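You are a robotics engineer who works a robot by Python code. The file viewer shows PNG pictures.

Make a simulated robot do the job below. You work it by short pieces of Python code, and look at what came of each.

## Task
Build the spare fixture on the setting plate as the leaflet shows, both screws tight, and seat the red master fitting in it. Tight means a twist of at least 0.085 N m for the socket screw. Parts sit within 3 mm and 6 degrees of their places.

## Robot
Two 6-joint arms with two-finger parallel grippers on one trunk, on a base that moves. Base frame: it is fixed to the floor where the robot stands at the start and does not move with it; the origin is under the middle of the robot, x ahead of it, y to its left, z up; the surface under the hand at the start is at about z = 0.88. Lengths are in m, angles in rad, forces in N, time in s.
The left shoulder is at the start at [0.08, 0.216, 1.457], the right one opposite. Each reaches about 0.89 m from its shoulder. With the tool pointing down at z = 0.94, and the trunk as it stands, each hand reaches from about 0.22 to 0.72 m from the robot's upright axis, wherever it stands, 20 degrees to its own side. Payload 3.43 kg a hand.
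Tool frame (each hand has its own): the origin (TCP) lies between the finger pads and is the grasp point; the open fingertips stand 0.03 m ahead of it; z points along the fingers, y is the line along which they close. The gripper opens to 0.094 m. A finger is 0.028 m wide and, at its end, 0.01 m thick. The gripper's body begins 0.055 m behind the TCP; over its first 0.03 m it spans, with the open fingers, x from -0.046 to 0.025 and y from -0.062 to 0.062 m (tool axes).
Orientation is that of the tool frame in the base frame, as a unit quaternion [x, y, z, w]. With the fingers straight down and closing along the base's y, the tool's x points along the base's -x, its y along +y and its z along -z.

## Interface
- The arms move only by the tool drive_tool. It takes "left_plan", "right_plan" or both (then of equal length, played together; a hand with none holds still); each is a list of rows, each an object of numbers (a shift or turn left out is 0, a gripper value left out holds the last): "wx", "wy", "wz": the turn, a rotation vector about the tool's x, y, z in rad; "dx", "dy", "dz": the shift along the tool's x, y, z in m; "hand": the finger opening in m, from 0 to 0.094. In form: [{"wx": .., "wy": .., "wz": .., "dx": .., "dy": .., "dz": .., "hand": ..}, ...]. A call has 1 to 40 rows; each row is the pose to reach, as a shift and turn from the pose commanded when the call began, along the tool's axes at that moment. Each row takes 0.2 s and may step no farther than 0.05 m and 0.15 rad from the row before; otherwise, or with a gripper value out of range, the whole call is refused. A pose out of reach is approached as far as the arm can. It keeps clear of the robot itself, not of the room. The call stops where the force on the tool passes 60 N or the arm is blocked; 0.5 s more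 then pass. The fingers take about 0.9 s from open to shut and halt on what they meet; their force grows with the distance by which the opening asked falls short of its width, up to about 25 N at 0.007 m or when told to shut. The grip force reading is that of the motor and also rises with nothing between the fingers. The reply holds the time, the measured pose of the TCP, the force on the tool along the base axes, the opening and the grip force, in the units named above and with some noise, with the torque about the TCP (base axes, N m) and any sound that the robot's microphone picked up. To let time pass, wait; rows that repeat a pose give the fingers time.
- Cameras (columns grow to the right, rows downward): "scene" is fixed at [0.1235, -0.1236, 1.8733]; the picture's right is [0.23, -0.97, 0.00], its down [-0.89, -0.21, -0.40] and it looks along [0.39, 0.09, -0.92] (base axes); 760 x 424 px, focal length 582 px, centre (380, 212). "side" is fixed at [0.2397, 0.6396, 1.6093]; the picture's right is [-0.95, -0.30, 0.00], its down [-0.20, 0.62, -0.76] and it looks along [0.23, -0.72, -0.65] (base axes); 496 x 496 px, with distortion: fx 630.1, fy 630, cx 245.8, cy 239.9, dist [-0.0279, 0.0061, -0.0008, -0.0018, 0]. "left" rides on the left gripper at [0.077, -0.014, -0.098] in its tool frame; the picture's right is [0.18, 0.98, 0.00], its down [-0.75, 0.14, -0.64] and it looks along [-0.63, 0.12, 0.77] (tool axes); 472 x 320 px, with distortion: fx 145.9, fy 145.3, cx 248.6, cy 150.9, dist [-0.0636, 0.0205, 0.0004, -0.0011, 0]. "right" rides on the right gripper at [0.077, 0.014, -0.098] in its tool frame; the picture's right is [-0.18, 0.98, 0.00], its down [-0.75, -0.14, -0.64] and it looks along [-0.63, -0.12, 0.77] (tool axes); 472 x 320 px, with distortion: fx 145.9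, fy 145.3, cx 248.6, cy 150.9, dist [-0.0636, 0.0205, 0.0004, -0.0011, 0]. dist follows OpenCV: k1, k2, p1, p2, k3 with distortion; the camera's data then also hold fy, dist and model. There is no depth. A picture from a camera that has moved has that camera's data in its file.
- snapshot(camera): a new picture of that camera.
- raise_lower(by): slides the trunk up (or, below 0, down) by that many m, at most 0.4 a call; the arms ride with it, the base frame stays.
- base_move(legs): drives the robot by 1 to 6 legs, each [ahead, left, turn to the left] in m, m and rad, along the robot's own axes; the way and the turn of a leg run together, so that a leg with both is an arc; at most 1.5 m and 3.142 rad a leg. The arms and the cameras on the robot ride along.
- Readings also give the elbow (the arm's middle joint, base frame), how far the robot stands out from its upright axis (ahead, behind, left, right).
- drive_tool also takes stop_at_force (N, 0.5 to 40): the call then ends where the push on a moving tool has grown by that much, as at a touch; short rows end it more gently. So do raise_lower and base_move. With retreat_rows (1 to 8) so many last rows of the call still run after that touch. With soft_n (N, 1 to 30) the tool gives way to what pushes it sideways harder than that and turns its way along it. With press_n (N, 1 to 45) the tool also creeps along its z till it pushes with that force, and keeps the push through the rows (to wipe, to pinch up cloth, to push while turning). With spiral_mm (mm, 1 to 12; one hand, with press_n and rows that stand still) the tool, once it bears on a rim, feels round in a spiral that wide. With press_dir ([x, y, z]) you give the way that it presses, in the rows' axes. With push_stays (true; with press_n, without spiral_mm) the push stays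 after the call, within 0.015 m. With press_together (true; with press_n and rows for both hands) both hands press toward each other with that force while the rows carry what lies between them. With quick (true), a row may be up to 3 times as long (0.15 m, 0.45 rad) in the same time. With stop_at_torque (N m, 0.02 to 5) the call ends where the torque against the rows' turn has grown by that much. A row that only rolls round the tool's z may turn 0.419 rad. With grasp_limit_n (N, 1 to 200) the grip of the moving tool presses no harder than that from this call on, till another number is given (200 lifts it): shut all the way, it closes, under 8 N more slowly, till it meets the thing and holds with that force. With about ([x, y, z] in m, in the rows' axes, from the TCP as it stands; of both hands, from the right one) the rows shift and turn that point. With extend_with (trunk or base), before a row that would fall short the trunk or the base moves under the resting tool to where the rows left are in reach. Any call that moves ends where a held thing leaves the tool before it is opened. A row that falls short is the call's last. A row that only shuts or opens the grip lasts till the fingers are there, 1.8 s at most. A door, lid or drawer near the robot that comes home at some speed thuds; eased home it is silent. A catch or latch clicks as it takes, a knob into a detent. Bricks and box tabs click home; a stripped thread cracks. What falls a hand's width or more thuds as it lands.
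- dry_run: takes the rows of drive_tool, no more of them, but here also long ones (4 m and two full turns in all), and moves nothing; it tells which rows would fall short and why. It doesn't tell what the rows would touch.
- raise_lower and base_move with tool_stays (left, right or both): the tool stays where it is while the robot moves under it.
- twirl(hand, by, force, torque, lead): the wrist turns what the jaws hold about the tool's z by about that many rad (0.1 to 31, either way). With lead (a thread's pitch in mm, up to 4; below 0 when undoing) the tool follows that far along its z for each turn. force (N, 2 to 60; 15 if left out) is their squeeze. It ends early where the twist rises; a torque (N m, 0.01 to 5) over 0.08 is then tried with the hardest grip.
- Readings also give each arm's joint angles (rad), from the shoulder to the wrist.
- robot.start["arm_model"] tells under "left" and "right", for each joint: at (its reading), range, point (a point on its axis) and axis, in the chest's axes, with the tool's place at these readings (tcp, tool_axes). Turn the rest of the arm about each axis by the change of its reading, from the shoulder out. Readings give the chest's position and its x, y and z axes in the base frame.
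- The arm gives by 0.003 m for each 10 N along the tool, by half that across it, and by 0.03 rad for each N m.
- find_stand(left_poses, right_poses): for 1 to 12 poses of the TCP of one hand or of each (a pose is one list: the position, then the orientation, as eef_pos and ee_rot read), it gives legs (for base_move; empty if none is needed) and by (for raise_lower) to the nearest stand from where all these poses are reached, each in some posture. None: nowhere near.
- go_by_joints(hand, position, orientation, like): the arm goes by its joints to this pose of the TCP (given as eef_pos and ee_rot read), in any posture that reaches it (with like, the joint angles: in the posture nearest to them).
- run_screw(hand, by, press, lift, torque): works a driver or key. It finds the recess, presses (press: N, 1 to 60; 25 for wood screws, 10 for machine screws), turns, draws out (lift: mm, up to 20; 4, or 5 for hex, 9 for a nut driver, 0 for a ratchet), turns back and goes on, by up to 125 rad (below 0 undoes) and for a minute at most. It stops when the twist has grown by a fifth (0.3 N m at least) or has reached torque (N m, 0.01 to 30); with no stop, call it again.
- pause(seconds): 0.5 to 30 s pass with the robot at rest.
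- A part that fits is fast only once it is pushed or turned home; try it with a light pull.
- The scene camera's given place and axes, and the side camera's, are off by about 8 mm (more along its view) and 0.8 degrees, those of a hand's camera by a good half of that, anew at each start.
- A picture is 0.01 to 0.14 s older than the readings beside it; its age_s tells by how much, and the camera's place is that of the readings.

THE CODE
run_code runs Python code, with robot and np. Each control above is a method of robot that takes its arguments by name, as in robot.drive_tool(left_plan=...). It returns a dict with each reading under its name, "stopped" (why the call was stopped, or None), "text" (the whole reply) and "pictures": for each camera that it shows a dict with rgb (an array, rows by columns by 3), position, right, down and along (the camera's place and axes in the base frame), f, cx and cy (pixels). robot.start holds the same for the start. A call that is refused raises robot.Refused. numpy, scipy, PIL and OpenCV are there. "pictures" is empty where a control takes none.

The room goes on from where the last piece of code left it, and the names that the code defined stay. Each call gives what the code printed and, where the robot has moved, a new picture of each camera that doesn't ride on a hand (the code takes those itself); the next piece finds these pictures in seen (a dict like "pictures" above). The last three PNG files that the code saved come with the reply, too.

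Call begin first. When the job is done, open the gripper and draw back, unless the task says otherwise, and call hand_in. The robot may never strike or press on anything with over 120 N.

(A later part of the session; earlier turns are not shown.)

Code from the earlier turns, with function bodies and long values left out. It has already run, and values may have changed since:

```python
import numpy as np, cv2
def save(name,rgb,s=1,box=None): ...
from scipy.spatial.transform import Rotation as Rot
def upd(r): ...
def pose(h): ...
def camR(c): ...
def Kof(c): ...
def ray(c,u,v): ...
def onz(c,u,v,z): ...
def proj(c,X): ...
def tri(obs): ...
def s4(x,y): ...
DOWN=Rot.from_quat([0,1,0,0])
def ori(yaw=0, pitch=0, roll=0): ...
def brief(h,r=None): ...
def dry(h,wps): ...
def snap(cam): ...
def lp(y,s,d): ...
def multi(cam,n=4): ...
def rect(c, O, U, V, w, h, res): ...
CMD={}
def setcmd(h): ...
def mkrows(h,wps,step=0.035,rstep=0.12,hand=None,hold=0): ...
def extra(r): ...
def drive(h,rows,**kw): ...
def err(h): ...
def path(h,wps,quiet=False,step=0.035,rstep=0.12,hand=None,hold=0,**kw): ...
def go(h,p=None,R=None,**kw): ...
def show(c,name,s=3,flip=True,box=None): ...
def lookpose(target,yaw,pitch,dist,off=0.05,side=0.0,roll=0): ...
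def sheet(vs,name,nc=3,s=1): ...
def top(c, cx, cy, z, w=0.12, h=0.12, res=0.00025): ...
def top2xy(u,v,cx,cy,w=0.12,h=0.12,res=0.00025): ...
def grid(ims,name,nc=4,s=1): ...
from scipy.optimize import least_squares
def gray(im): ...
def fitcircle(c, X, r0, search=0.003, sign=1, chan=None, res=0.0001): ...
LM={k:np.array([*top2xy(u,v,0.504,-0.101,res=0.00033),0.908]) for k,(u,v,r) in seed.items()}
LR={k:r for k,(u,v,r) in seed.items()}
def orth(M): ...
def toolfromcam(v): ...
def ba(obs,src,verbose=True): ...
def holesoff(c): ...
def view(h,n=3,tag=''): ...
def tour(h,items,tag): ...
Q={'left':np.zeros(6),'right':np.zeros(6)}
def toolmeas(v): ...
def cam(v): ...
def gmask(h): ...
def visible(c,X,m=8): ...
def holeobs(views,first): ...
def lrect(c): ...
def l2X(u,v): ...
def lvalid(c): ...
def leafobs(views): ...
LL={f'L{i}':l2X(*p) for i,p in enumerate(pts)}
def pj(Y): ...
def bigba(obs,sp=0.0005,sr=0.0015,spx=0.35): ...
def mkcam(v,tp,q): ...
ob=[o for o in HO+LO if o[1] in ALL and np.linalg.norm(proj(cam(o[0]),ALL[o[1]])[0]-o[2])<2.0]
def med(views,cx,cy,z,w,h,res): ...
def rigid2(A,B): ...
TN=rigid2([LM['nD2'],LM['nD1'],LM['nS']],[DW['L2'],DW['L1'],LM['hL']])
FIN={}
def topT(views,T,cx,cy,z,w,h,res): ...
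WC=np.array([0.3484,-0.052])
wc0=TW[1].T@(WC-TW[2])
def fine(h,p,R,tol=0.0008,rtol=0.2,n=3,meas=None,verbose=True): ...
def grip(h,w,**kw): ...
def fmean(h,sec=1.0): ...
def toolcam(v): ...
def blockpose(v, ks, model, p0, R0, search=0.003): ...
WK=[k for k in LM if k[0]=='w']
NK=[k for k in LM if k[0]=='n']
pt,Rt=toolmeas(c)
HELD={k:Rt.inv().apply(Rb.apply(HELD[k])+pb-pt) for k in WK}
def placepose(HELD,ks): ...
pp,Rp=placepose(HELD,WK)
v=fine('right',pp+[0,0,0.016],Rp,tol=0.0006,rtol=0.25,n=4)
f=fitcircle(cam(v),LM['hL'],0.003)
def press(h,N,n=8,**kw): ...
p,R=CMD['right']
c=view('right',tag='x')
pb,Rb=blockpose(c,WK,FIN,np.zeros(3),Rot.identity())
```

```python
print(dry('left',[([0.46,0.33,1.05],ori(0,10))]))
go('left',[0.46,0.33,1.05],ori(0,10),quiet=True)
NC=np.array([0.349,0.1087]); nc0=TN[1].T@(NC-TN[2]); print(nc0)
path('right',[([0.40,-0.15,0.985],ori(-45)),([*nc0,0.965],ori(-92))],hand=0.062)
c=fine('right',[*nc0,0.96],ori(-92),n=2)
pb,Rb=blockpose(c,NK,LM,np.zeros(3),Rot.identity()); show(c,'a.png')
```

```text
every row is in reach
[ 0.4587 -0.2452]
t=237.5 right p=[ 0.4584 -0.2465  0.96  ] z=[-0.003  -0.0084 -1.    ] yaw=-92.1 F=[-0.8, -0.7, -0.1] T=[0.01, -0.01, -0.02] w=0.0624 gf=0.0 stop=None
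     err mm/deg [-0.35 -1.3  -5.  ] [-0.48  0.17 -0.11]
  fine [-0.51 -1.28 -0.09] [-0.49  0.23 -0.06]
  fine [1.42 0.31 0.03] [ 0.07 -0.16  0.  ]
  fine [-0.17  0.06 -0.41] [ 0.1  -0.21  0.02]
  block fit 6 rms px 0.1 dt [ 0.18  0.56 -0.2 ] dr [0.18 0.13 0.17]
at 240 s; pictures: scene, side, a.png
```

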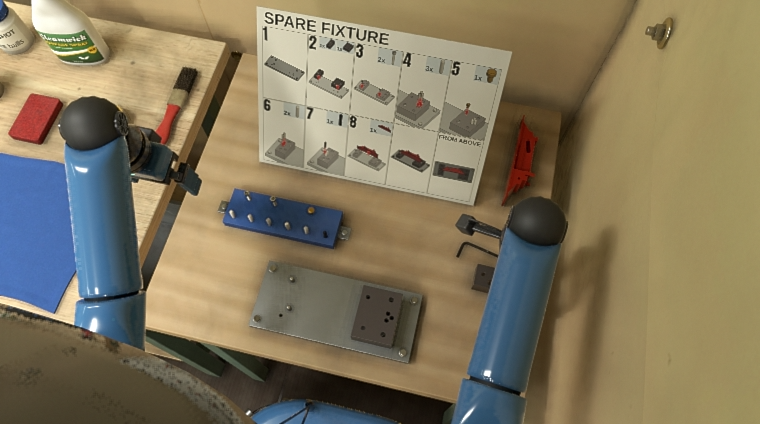

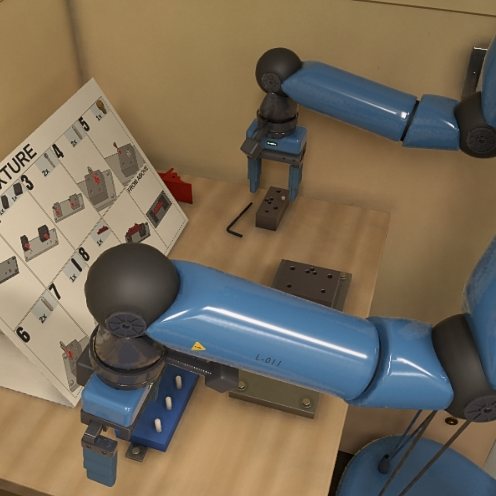

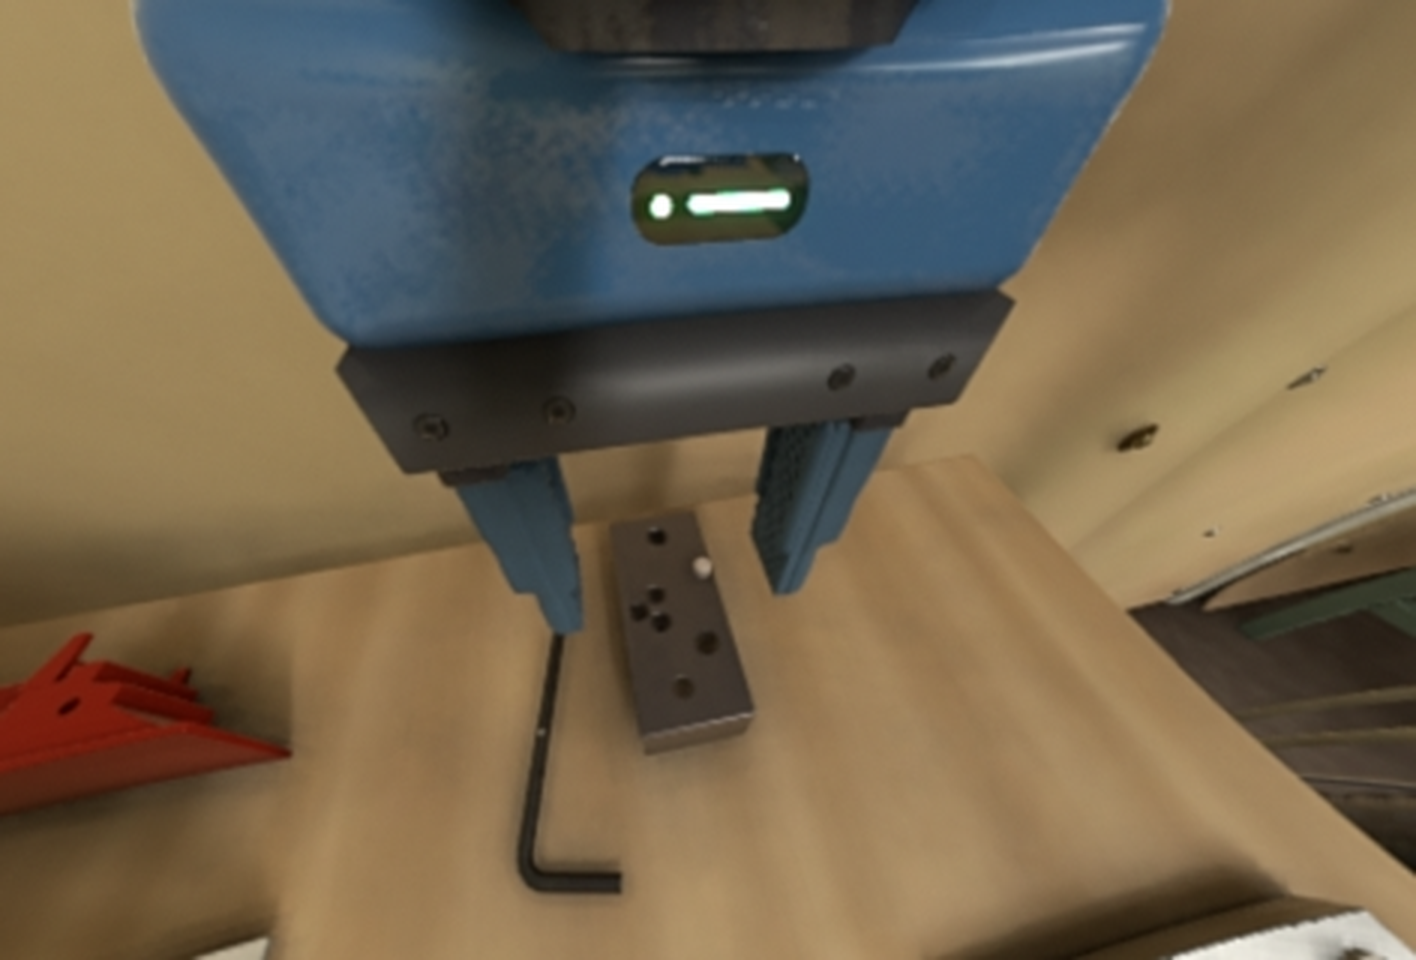

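```python
go('right',[*nc0,0.922],ori(-92),stop_at_force=6)
grip('right',0.0)
c=view('right',tag='x')
pb,Rb=blockpose(c,NK,LM,np.zeros(3),Rot.identity()); pt,Rt=toolmeas(c)
HELD={k:Rt.inv().apply(Rb.apply(LM[k])+pb-pt) for k in NK}
go('right',[*nc0,0.94],ori(-92),step=0.006); print(fmean('right'))
wps=[([*nc0,0.99],None),([0.42,-0.05,0.99],ori(-45)),([*NC,0.985],ori(0)),([*NC,0.96],ori(0))]
print(dry('right',wps))
path('right',wps,step=0.025)
c=view('right',tag='x'); show(c,'a.png'); pt,Rt=toolmeas(c)
pb,Rb=blockpose(c,NK,HELD,pt,Rt)
HELD={k:Rt.inv().apply(Rb.apply(HELD[k])+pb-pt) for k in NK}
pp,Rp=placepose(HELD,NK); print(pp,np.degrees((Rp*DOWN.inv()).as_rotvec()))
```

```text
t=241.7 right p=[ 0.4598 -0.2448  0.9228] z=[-0.0057  0.0001 -1.    ] yaw=-91.9 F=[-0.3, -0.8, 0.2] T=[-0.01, -0.01, -0.02] w=0.0624 gf=0.1 stop=None
     err mm/deg [1.05 0.4  0.8 ] [0.01 0.32 0.06]
t=242.7 right p=[ 0.46   -0.2447  0.923 ] z=[-0.0028  0.0001 -1.    ] yaw=-92.1 F=[-0.5, -0.3, 0.1] T=[-0.01, 0.0, -0.02] w=0.0393 gf=24.6 stop=None
  block fit 5 rms px 0.07 dt [-0.31  0.33 -0.26] dr [-0.02 -0.01  0.02]
t=244.2 right p=[ 0.4592 -0.2448  0.9419] z=[-0.0071 -0.0013 -1.    ] yaw=-91.9 F=[0.6, 0.4, -1.9] T=[0.03, -0.03, 0.04] w=0.0393 gf=25.0 stop=None
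     err mm/deg [0.45 0.4  1.9 ] [-0.07  0.41  0.06]
(array([ 0. , -1. , -1.9]), array([ 0.  , -0.02,  0.01]))
every row is in reach
t=249.7 right p=[0.3493 0.1071 0.9615] z=[-0.006  0.    -1.   ] yaw=-0.1 F=[-0.6, -0.2, -1.8] T=[-0.02, 0.03, 0.0] w=0.0393 gf=25.0 stop=None
     err mm/deg [ 0.3 -1.6  1.5] [-0.    0.34 -0.11]
  block fit 6 rms px 0.15 dt [-0.07  0.37  0.44] dr [-0.04  0.13 -1.13]
[0.349  0.1087 0.935 ] [ 0.      0.     -0.0708]
at 250 s; pictures: scene, side, a.png
```

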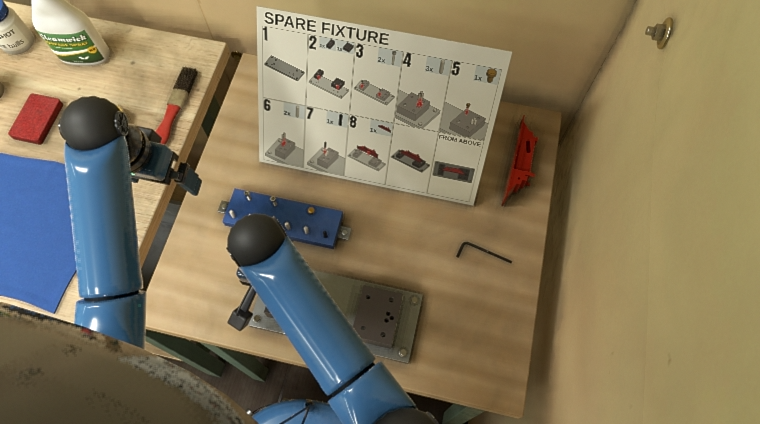

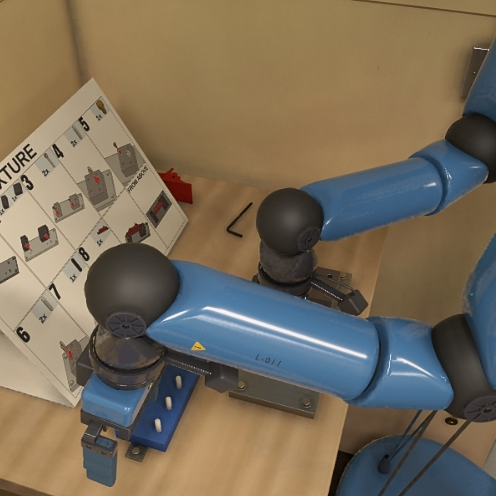

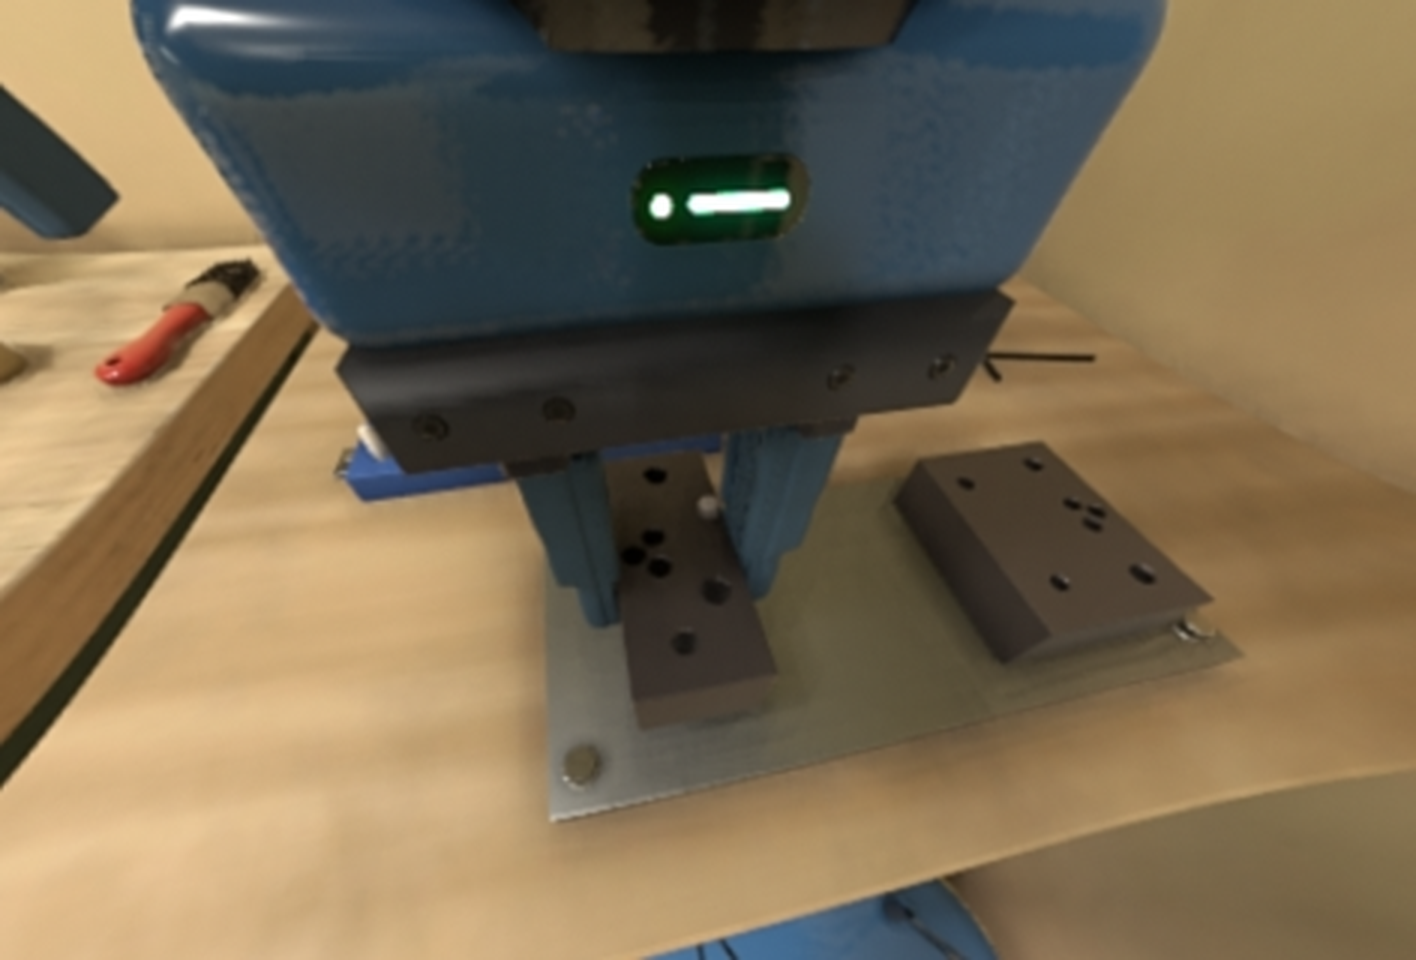

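```python
go('right',pp+[0,0,0.016],Rp,step=0.01,quiet=True)
v=fine('right',pp+[0,0,0.016],Rp,tol=0.0006,rtol=0.25,n=4)
go('right',pp+[0,0,-0.002],Rp,step=0.002,stop_at_force=5)
print(fmean('right'))
c=view('right',tag='x'); show(c,'a.png'); print(toolmeas(c)[0]-pp)
```

```text
fine [0.78 0.75 1.56] [ 0.01  0.33 -0.14]
  fine [-0.59  1.36 -0.22] [ 0.12 -0.11 -0.05]
  fine [ 0.36 -1.88  0.73] [ 0.1  -0.14 -0.06]
  fine [-1.09  0.79 -0.44] [-0.03  0.21  0.34]
  fine [ 0.85 -1.26  0.83] [-0.04  0.12 -0.23]
  >> ["stopped in row 10 (right hand): the force on the tool changed by as much as was asked; the commanded pose now lies on the row's line, as far along as the tool got"]
t=257.8 right p=[0.3483 0.1082 0.9379] z=[-0.    -0.006 -1.   ] yaw=-0.2 F=[-0.2, 0.4, -1.8] T=[0.0, 0.04, 0.01] w=0.0393 gf=24.6 stop=stopped in row 10 (right hand): the force on the tool changed by as much as was asked; the commanded pose now lies on the row's line, as far along as the tool got
     err mm/deg [0. 0. 0.] [0. 0. 0.]
(array([-3.1, -0.5,  0.6]), array([-0.01,  0.08,  0.01]))
[-0.0005  0.0004  0.0019]
at 259 s; pictures: scene, side, a.png
```

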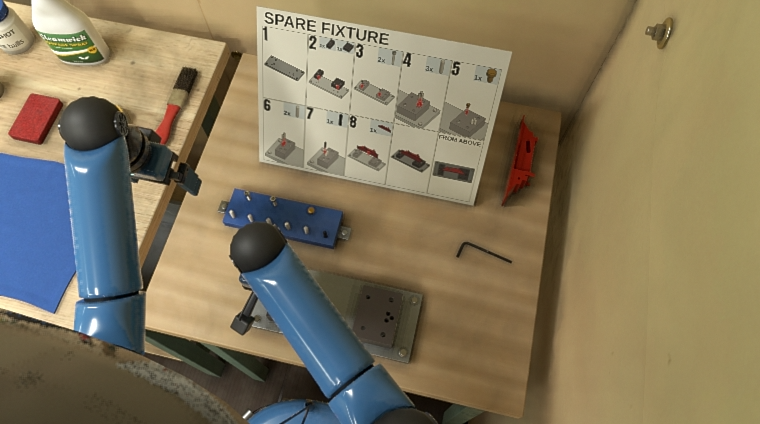

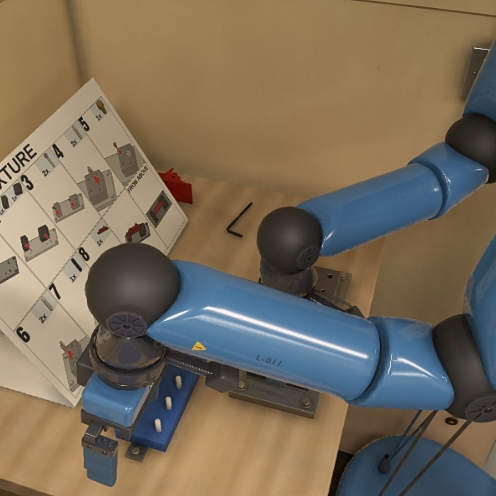

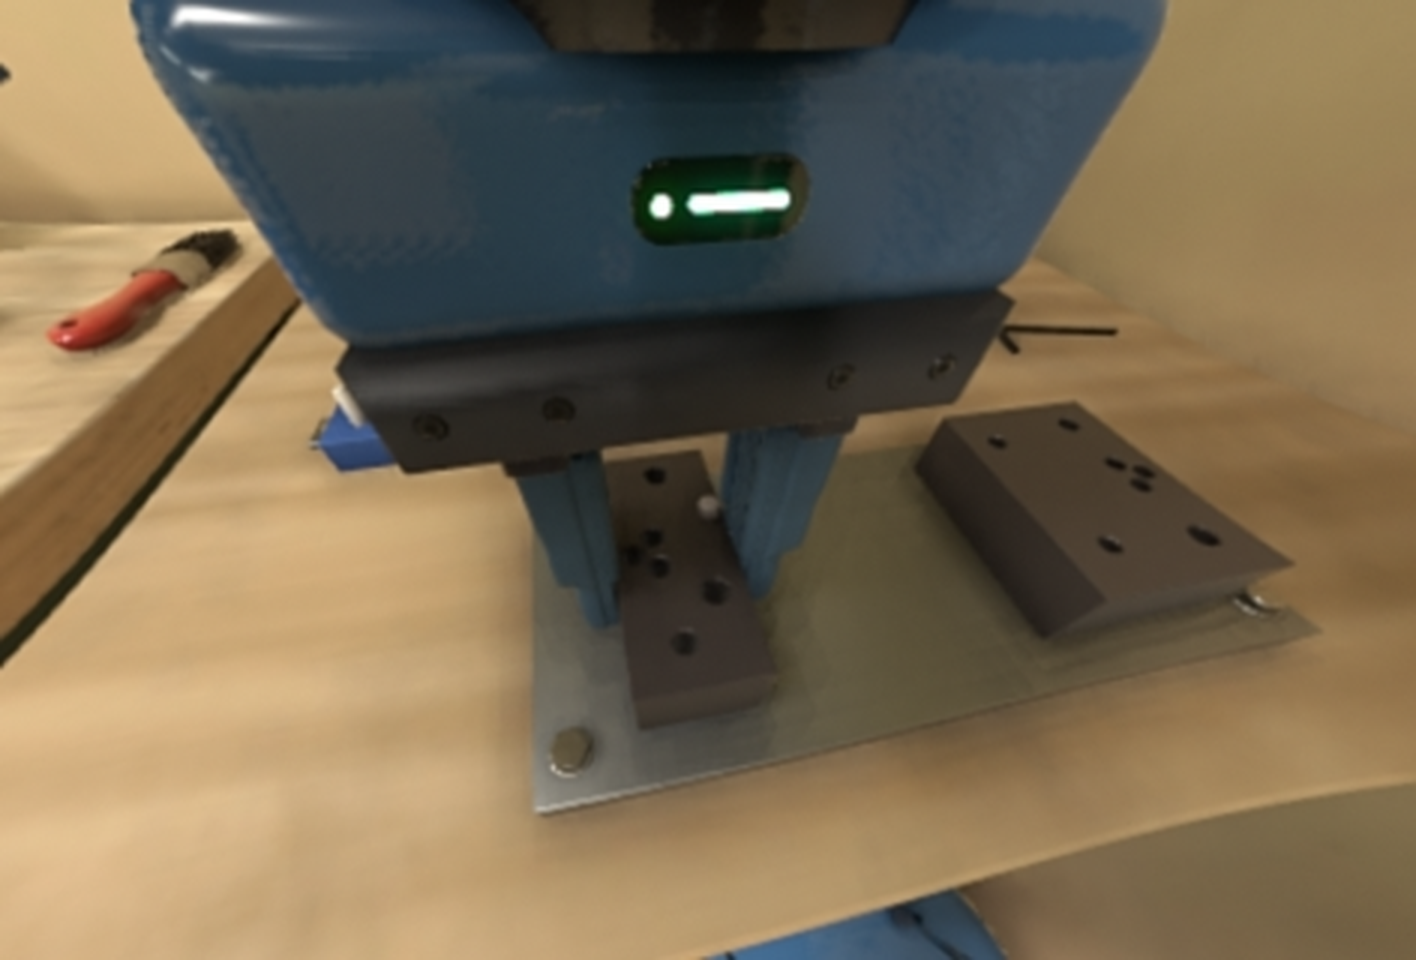

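```python
press('right',14,n=10)
c=view('right',tag='x'); print(toolmeas(c)[0]-pp)
grip('right',0.065)
p,R=CMD['right']; go('right',p+[0,0,0.045],R,step=0.015,quiet=True)
grip('right',0.094)
B1=np.array([0.349,0.109,0.924]);B2=np.array([0.348,-0.052,0.924])
v7=tour('right',[(B1,0,0,0.055,0.04),(B1,70,10,0.06,0.03),((B1+B2)/2,0,0,0.055,0.04),((B1+B2)/2,0,35,0.09,0.04),(B2,0,0,0.055,0.04),(B2,80,0,0.055,0.04)],'fin')
go('right',[0.40,-0.24,0.98],ori(0),quiet=True)
sheet(v7,'a.png',2,1.6)
```

```text
t=261.5 right p=[0.3484 0.1084 0.9377] z=[-0.002 -0.004 -1.   ] yaw=-0.2 F=[-2.4, -4.4, 11.6] T=[-0.06, 0.18, 0.03] w=0.0393 gf=24.8 stop=None
[-0.0005  0.0004  0.0019]
t=263.6 right p=[0.3488 0.1086 0.9382] z=[-0.    -0.006 -1.   ] yaw=-0.2 F=[0.0, 0.3, -0.2] T=[-0.05, 0.0, 0.03] w=0.0654 gf=0.1 stop=None
t=265.8 right p=[0.3487 0.1071 0.9756] z=[ 0.002 -0.004 -1.   ] yaw=0.3 F=[-0.2, -0.7, 0.5] T=[-0.01, 0.01, 0.01] w=0.0938 gf=0.1 stop=None
at 284 s; pictures: scene, side, a.png
```

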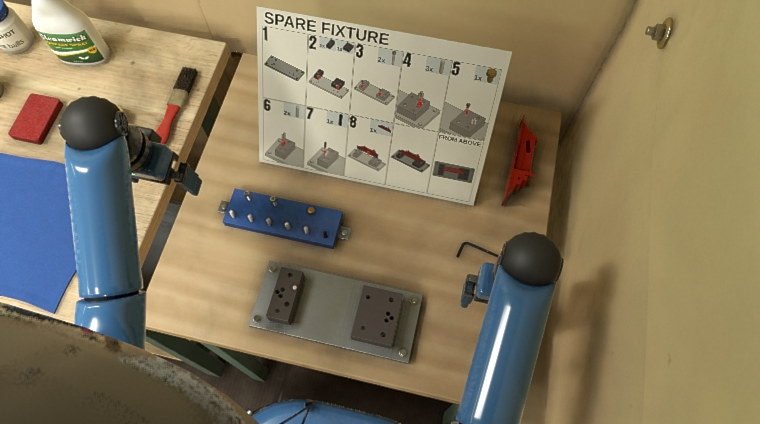

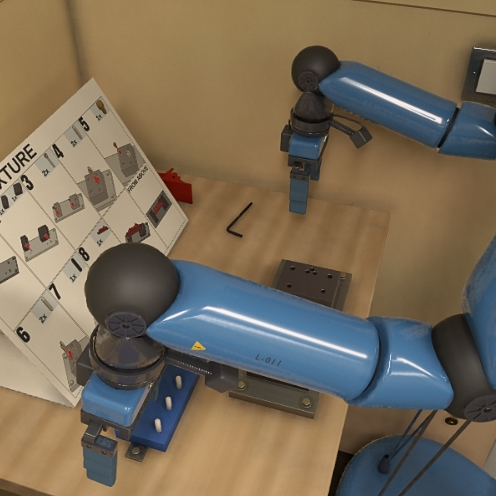

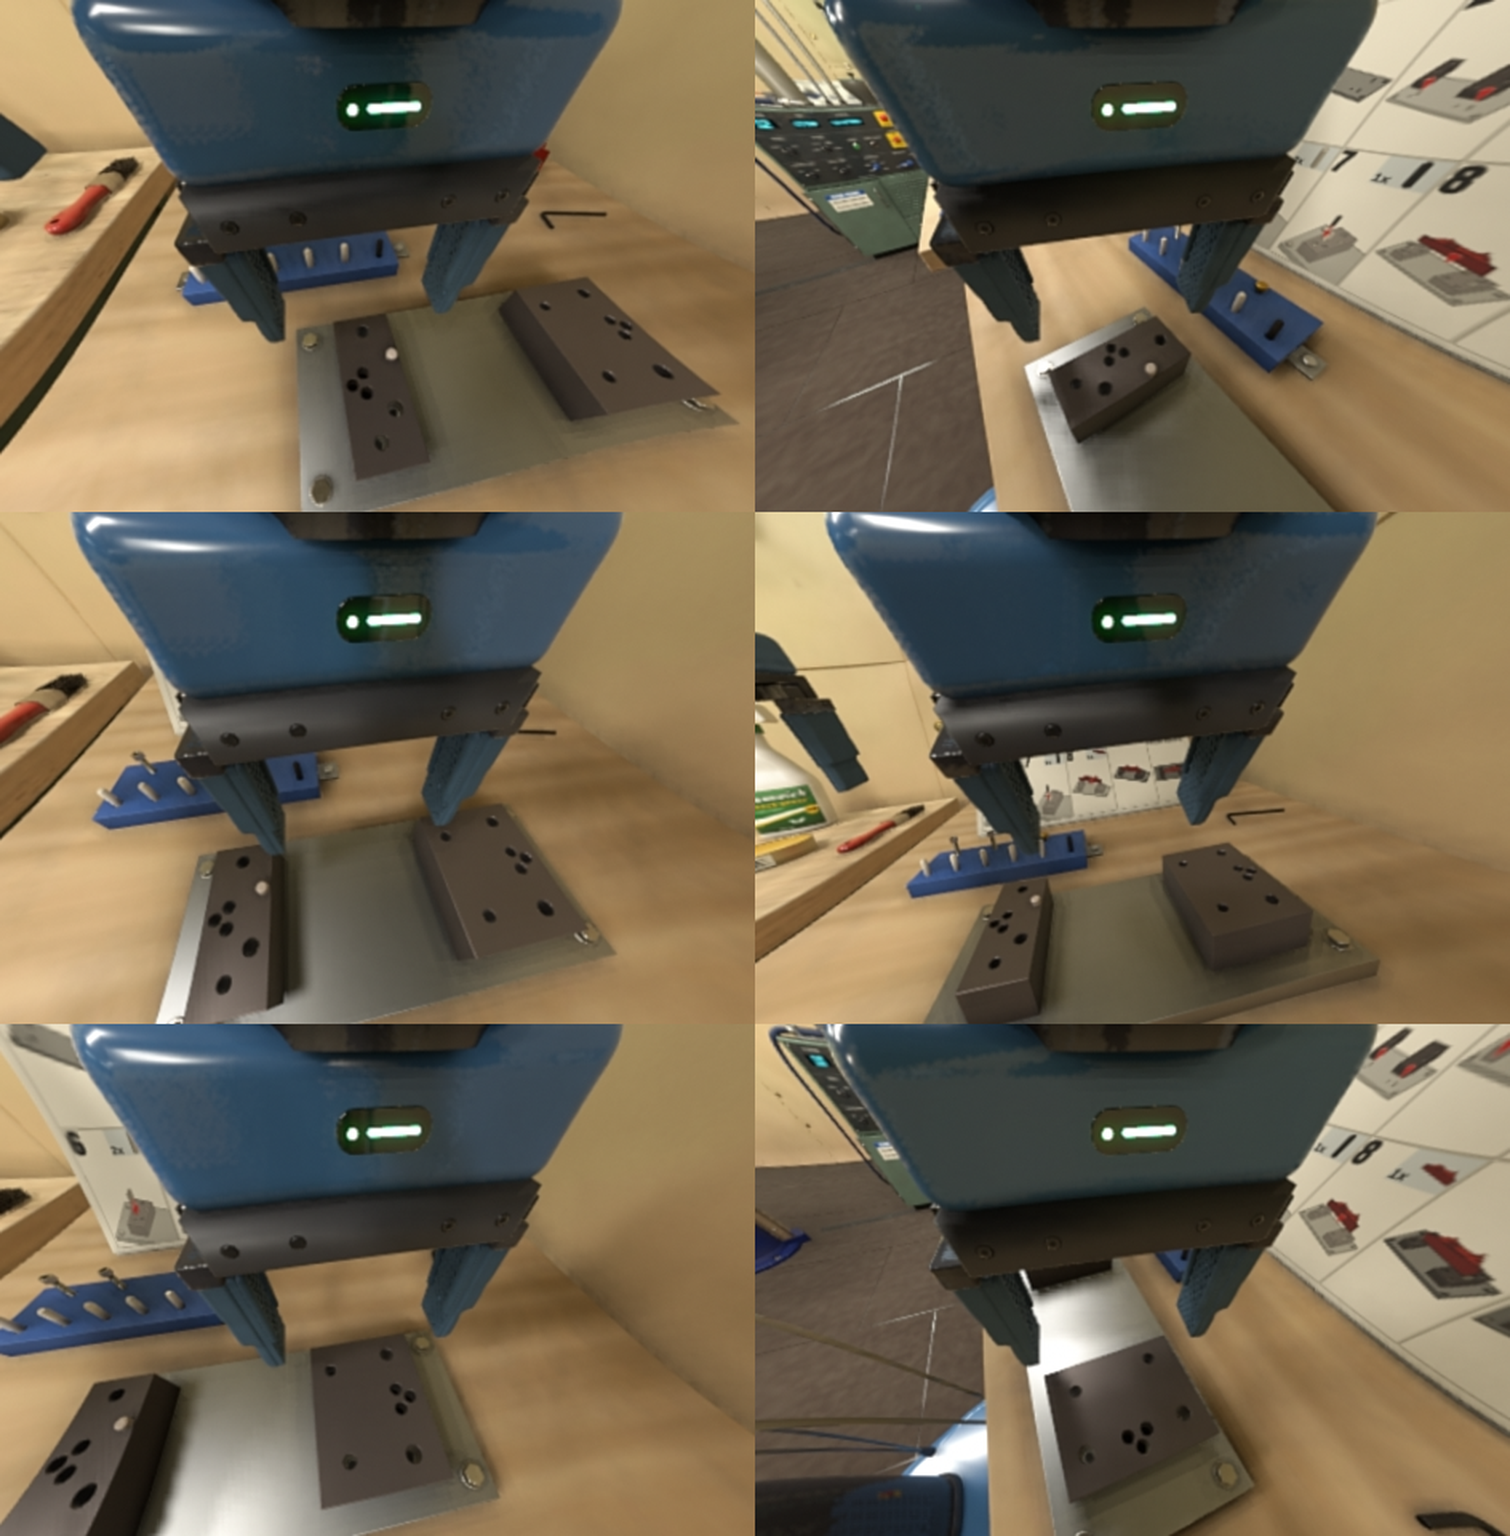

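```python
path('left',[([0.45,0.2,1.02],ori(0,5)),([0.39,0.11,0.98],ori(0,0))],quiet=True)
v8=tour('left',[(B1,0,0,0.055,0.04),(B1,-70,0,0.055,0.04),(B1,-70,35,0.07,0.03),((B1+B2)/2,-90,0,0.055,0.04),(B2,-80,0,0.055,0.04),(B2,0,0,0.055,0.04),((B1+B2)/2,0,0,0.055,0.04),((B1+B2)/2,80,0,0.055,0.04),(B1,60,0,0.055,0.04)],'fin')
for k in FIN: LM['F'+k]=FIN[k]+[0,0,0.001]; LR['F'+k]=LR[k]
def obs_of(views,ks,search=0.002,maxd=0.26):
    out=[]
    for v in views:
        c=cam(v)
        for k in ks:
            if visible(c,LM[k]) and np.linalg.norm(LM[k]-c['position'])<maxd:
                f=fitcircle(c,LM[k],LR[k],search)
                if f and f['rms']<0.00042 and abs(f['r']-LR[k])<0.0006 and f['score']>0.15: out.append((v,k,f['uv']))
    return out
FK=['F'+k for k in FIN]
FO=obs_of(v7+v8,FK); print(len(FO))
LO2=leafobs(v7+v8)
s=bigba(ob+FO+[o for o in LO2 if np.linalg.norm(proj(cam(o[0]),LL[o[1]])[0]-o[2])<2])
show(v8[2],'a.png',3)
```

```text
119
px rms 0.1250064097688594 median 0.0755713629610284 pose rms [0.4087 0.4081 0.2329 0.2469 0.2282 0.3135] pp [-0.3959 -0.4354]
left [ 2.246  -2.7025 -0.7977] [ 0.4235 -0.3198  0.0136] +- [0.3885 0.3527 0.5232] [0.0661 0.137  0.059 ]
right [-0.66    1.0776 -5.7356] [-0.2418  0.2685  0.2723] +- [0.4263 0.3842 0.5089] [0.0701 0.1636 0.0572]
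FnD1 [0.3317 0.1005 0.9252] 10
FnD2 [0.3817 0.1099 0.9249] 7
FnP1 [0.3428 0.1151 0.9251] 11
FnP2 [0.3544 0.115  0.9252] 11
FnP3 [0.3487 0.1225 0.9251] 9
FnS [0.3177 0.1123 0.9254] 10
FwA [ 0.374  -0.0294  0.9252] 9
FwD1 [ 0.3783 -0.0686  0.9253] 9
FwD2 [ 0.3183 -0.0682  0.9254] 7
FwP1 [ 0.3542 -0.0684  0.9253] 10
FwP2 [ 0.3426 -0.0683  0.9252] 9
FwP3 [ 0.3483 -0.0756  0.9254] 8
FwS [ 0.3215 -0.0336  0.9253] 9
hL [0.3175 0.1121 0.8931] 7
hR [ 0.3213 -0.034   0.894 ] 10
nD1 [ 0.4501 -0.2275  0.9108] 8
nD2 [ 0.4582 -0.2779  0.9105] 4
nP1 [ 0.4644 -0.2392  0.9107] 8
nP2 [ 0.464  -0.2507  0.9111] 8
nP3 [ 0.4716 -0.2452  0.9109] 9
nS [ 0.4625 -0.2139  0.9109] 6
wA [ 0.5252 -0.0536  0.9107] 20
wD1 [ 0.5459 -0.0873  0.9106] 12
wD2 [ 0.4914 -0.1126  0.9108] 24
wP1 [ 0.5239 -0.0975  0.9107] 21
wP2 [ 0.5134 -0.1025  0.9107] 21
wP3 [ 0.5218 -0.1068  0.9105] 21
wS [ 0.4795 -0.0798  0.9107] 22
at 306 s; pictures: scene, side, a.png
```

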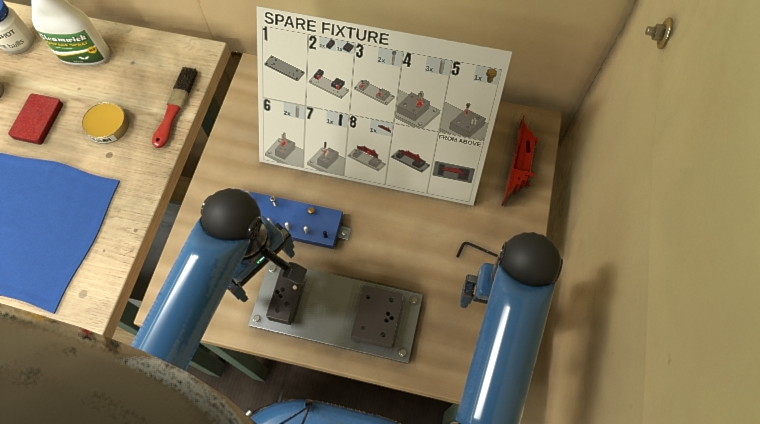

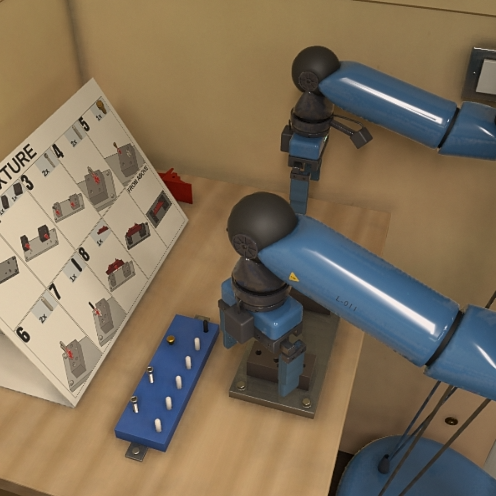

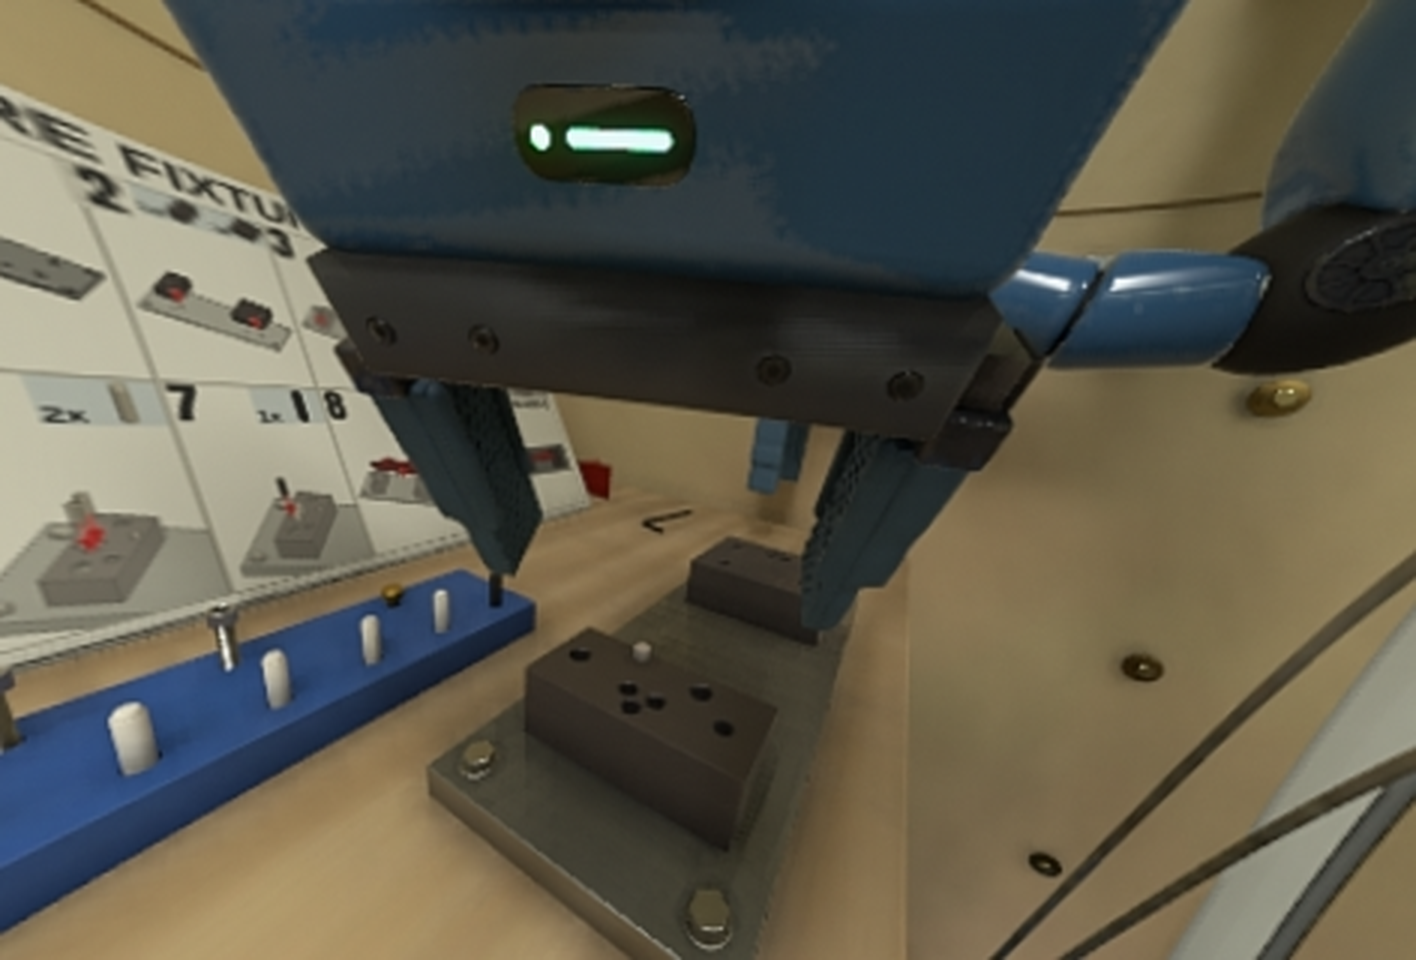

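```python
go('left',[0.45,0.16,0.99],ori(0,10),quiet=True)
v9=tour('left',[([0.49,0.22,0.915],0,35,0.075,0.05),([0.49,0.15,0.915],0,35,0.075,0.05),([0.49,0.08,0.915],0,35,0.075,0.05),([0.5,0.10,0.92],0,0,0.055,0.04),([0.505,0.21,0.92],0,0,0.055,0.045),([0.5,0.21,0.92],-70,0,0.055,0.04),([0.5,0.20,0.92],90,0,0.055,0.04)],'rk2')
def front(c,x,y0,y1,z0,z1,res=0.00015): return rect(c,[x,y0,z1],[0,-1,0],[0,0,-1],y0-y1,z1-z0,res)
grid([front(cam(v),0.4735,0.27,0.05,0.89,0.935) for v in v9[:3]]+[front(cam(v),0.514,0.27,0.05,0.89,0.935) for v in v9[:3]],'a.png',1)
show(v9[4],'b.png')
```

```text
at 326 s; pictures: scene, side, a.png, b.png
```

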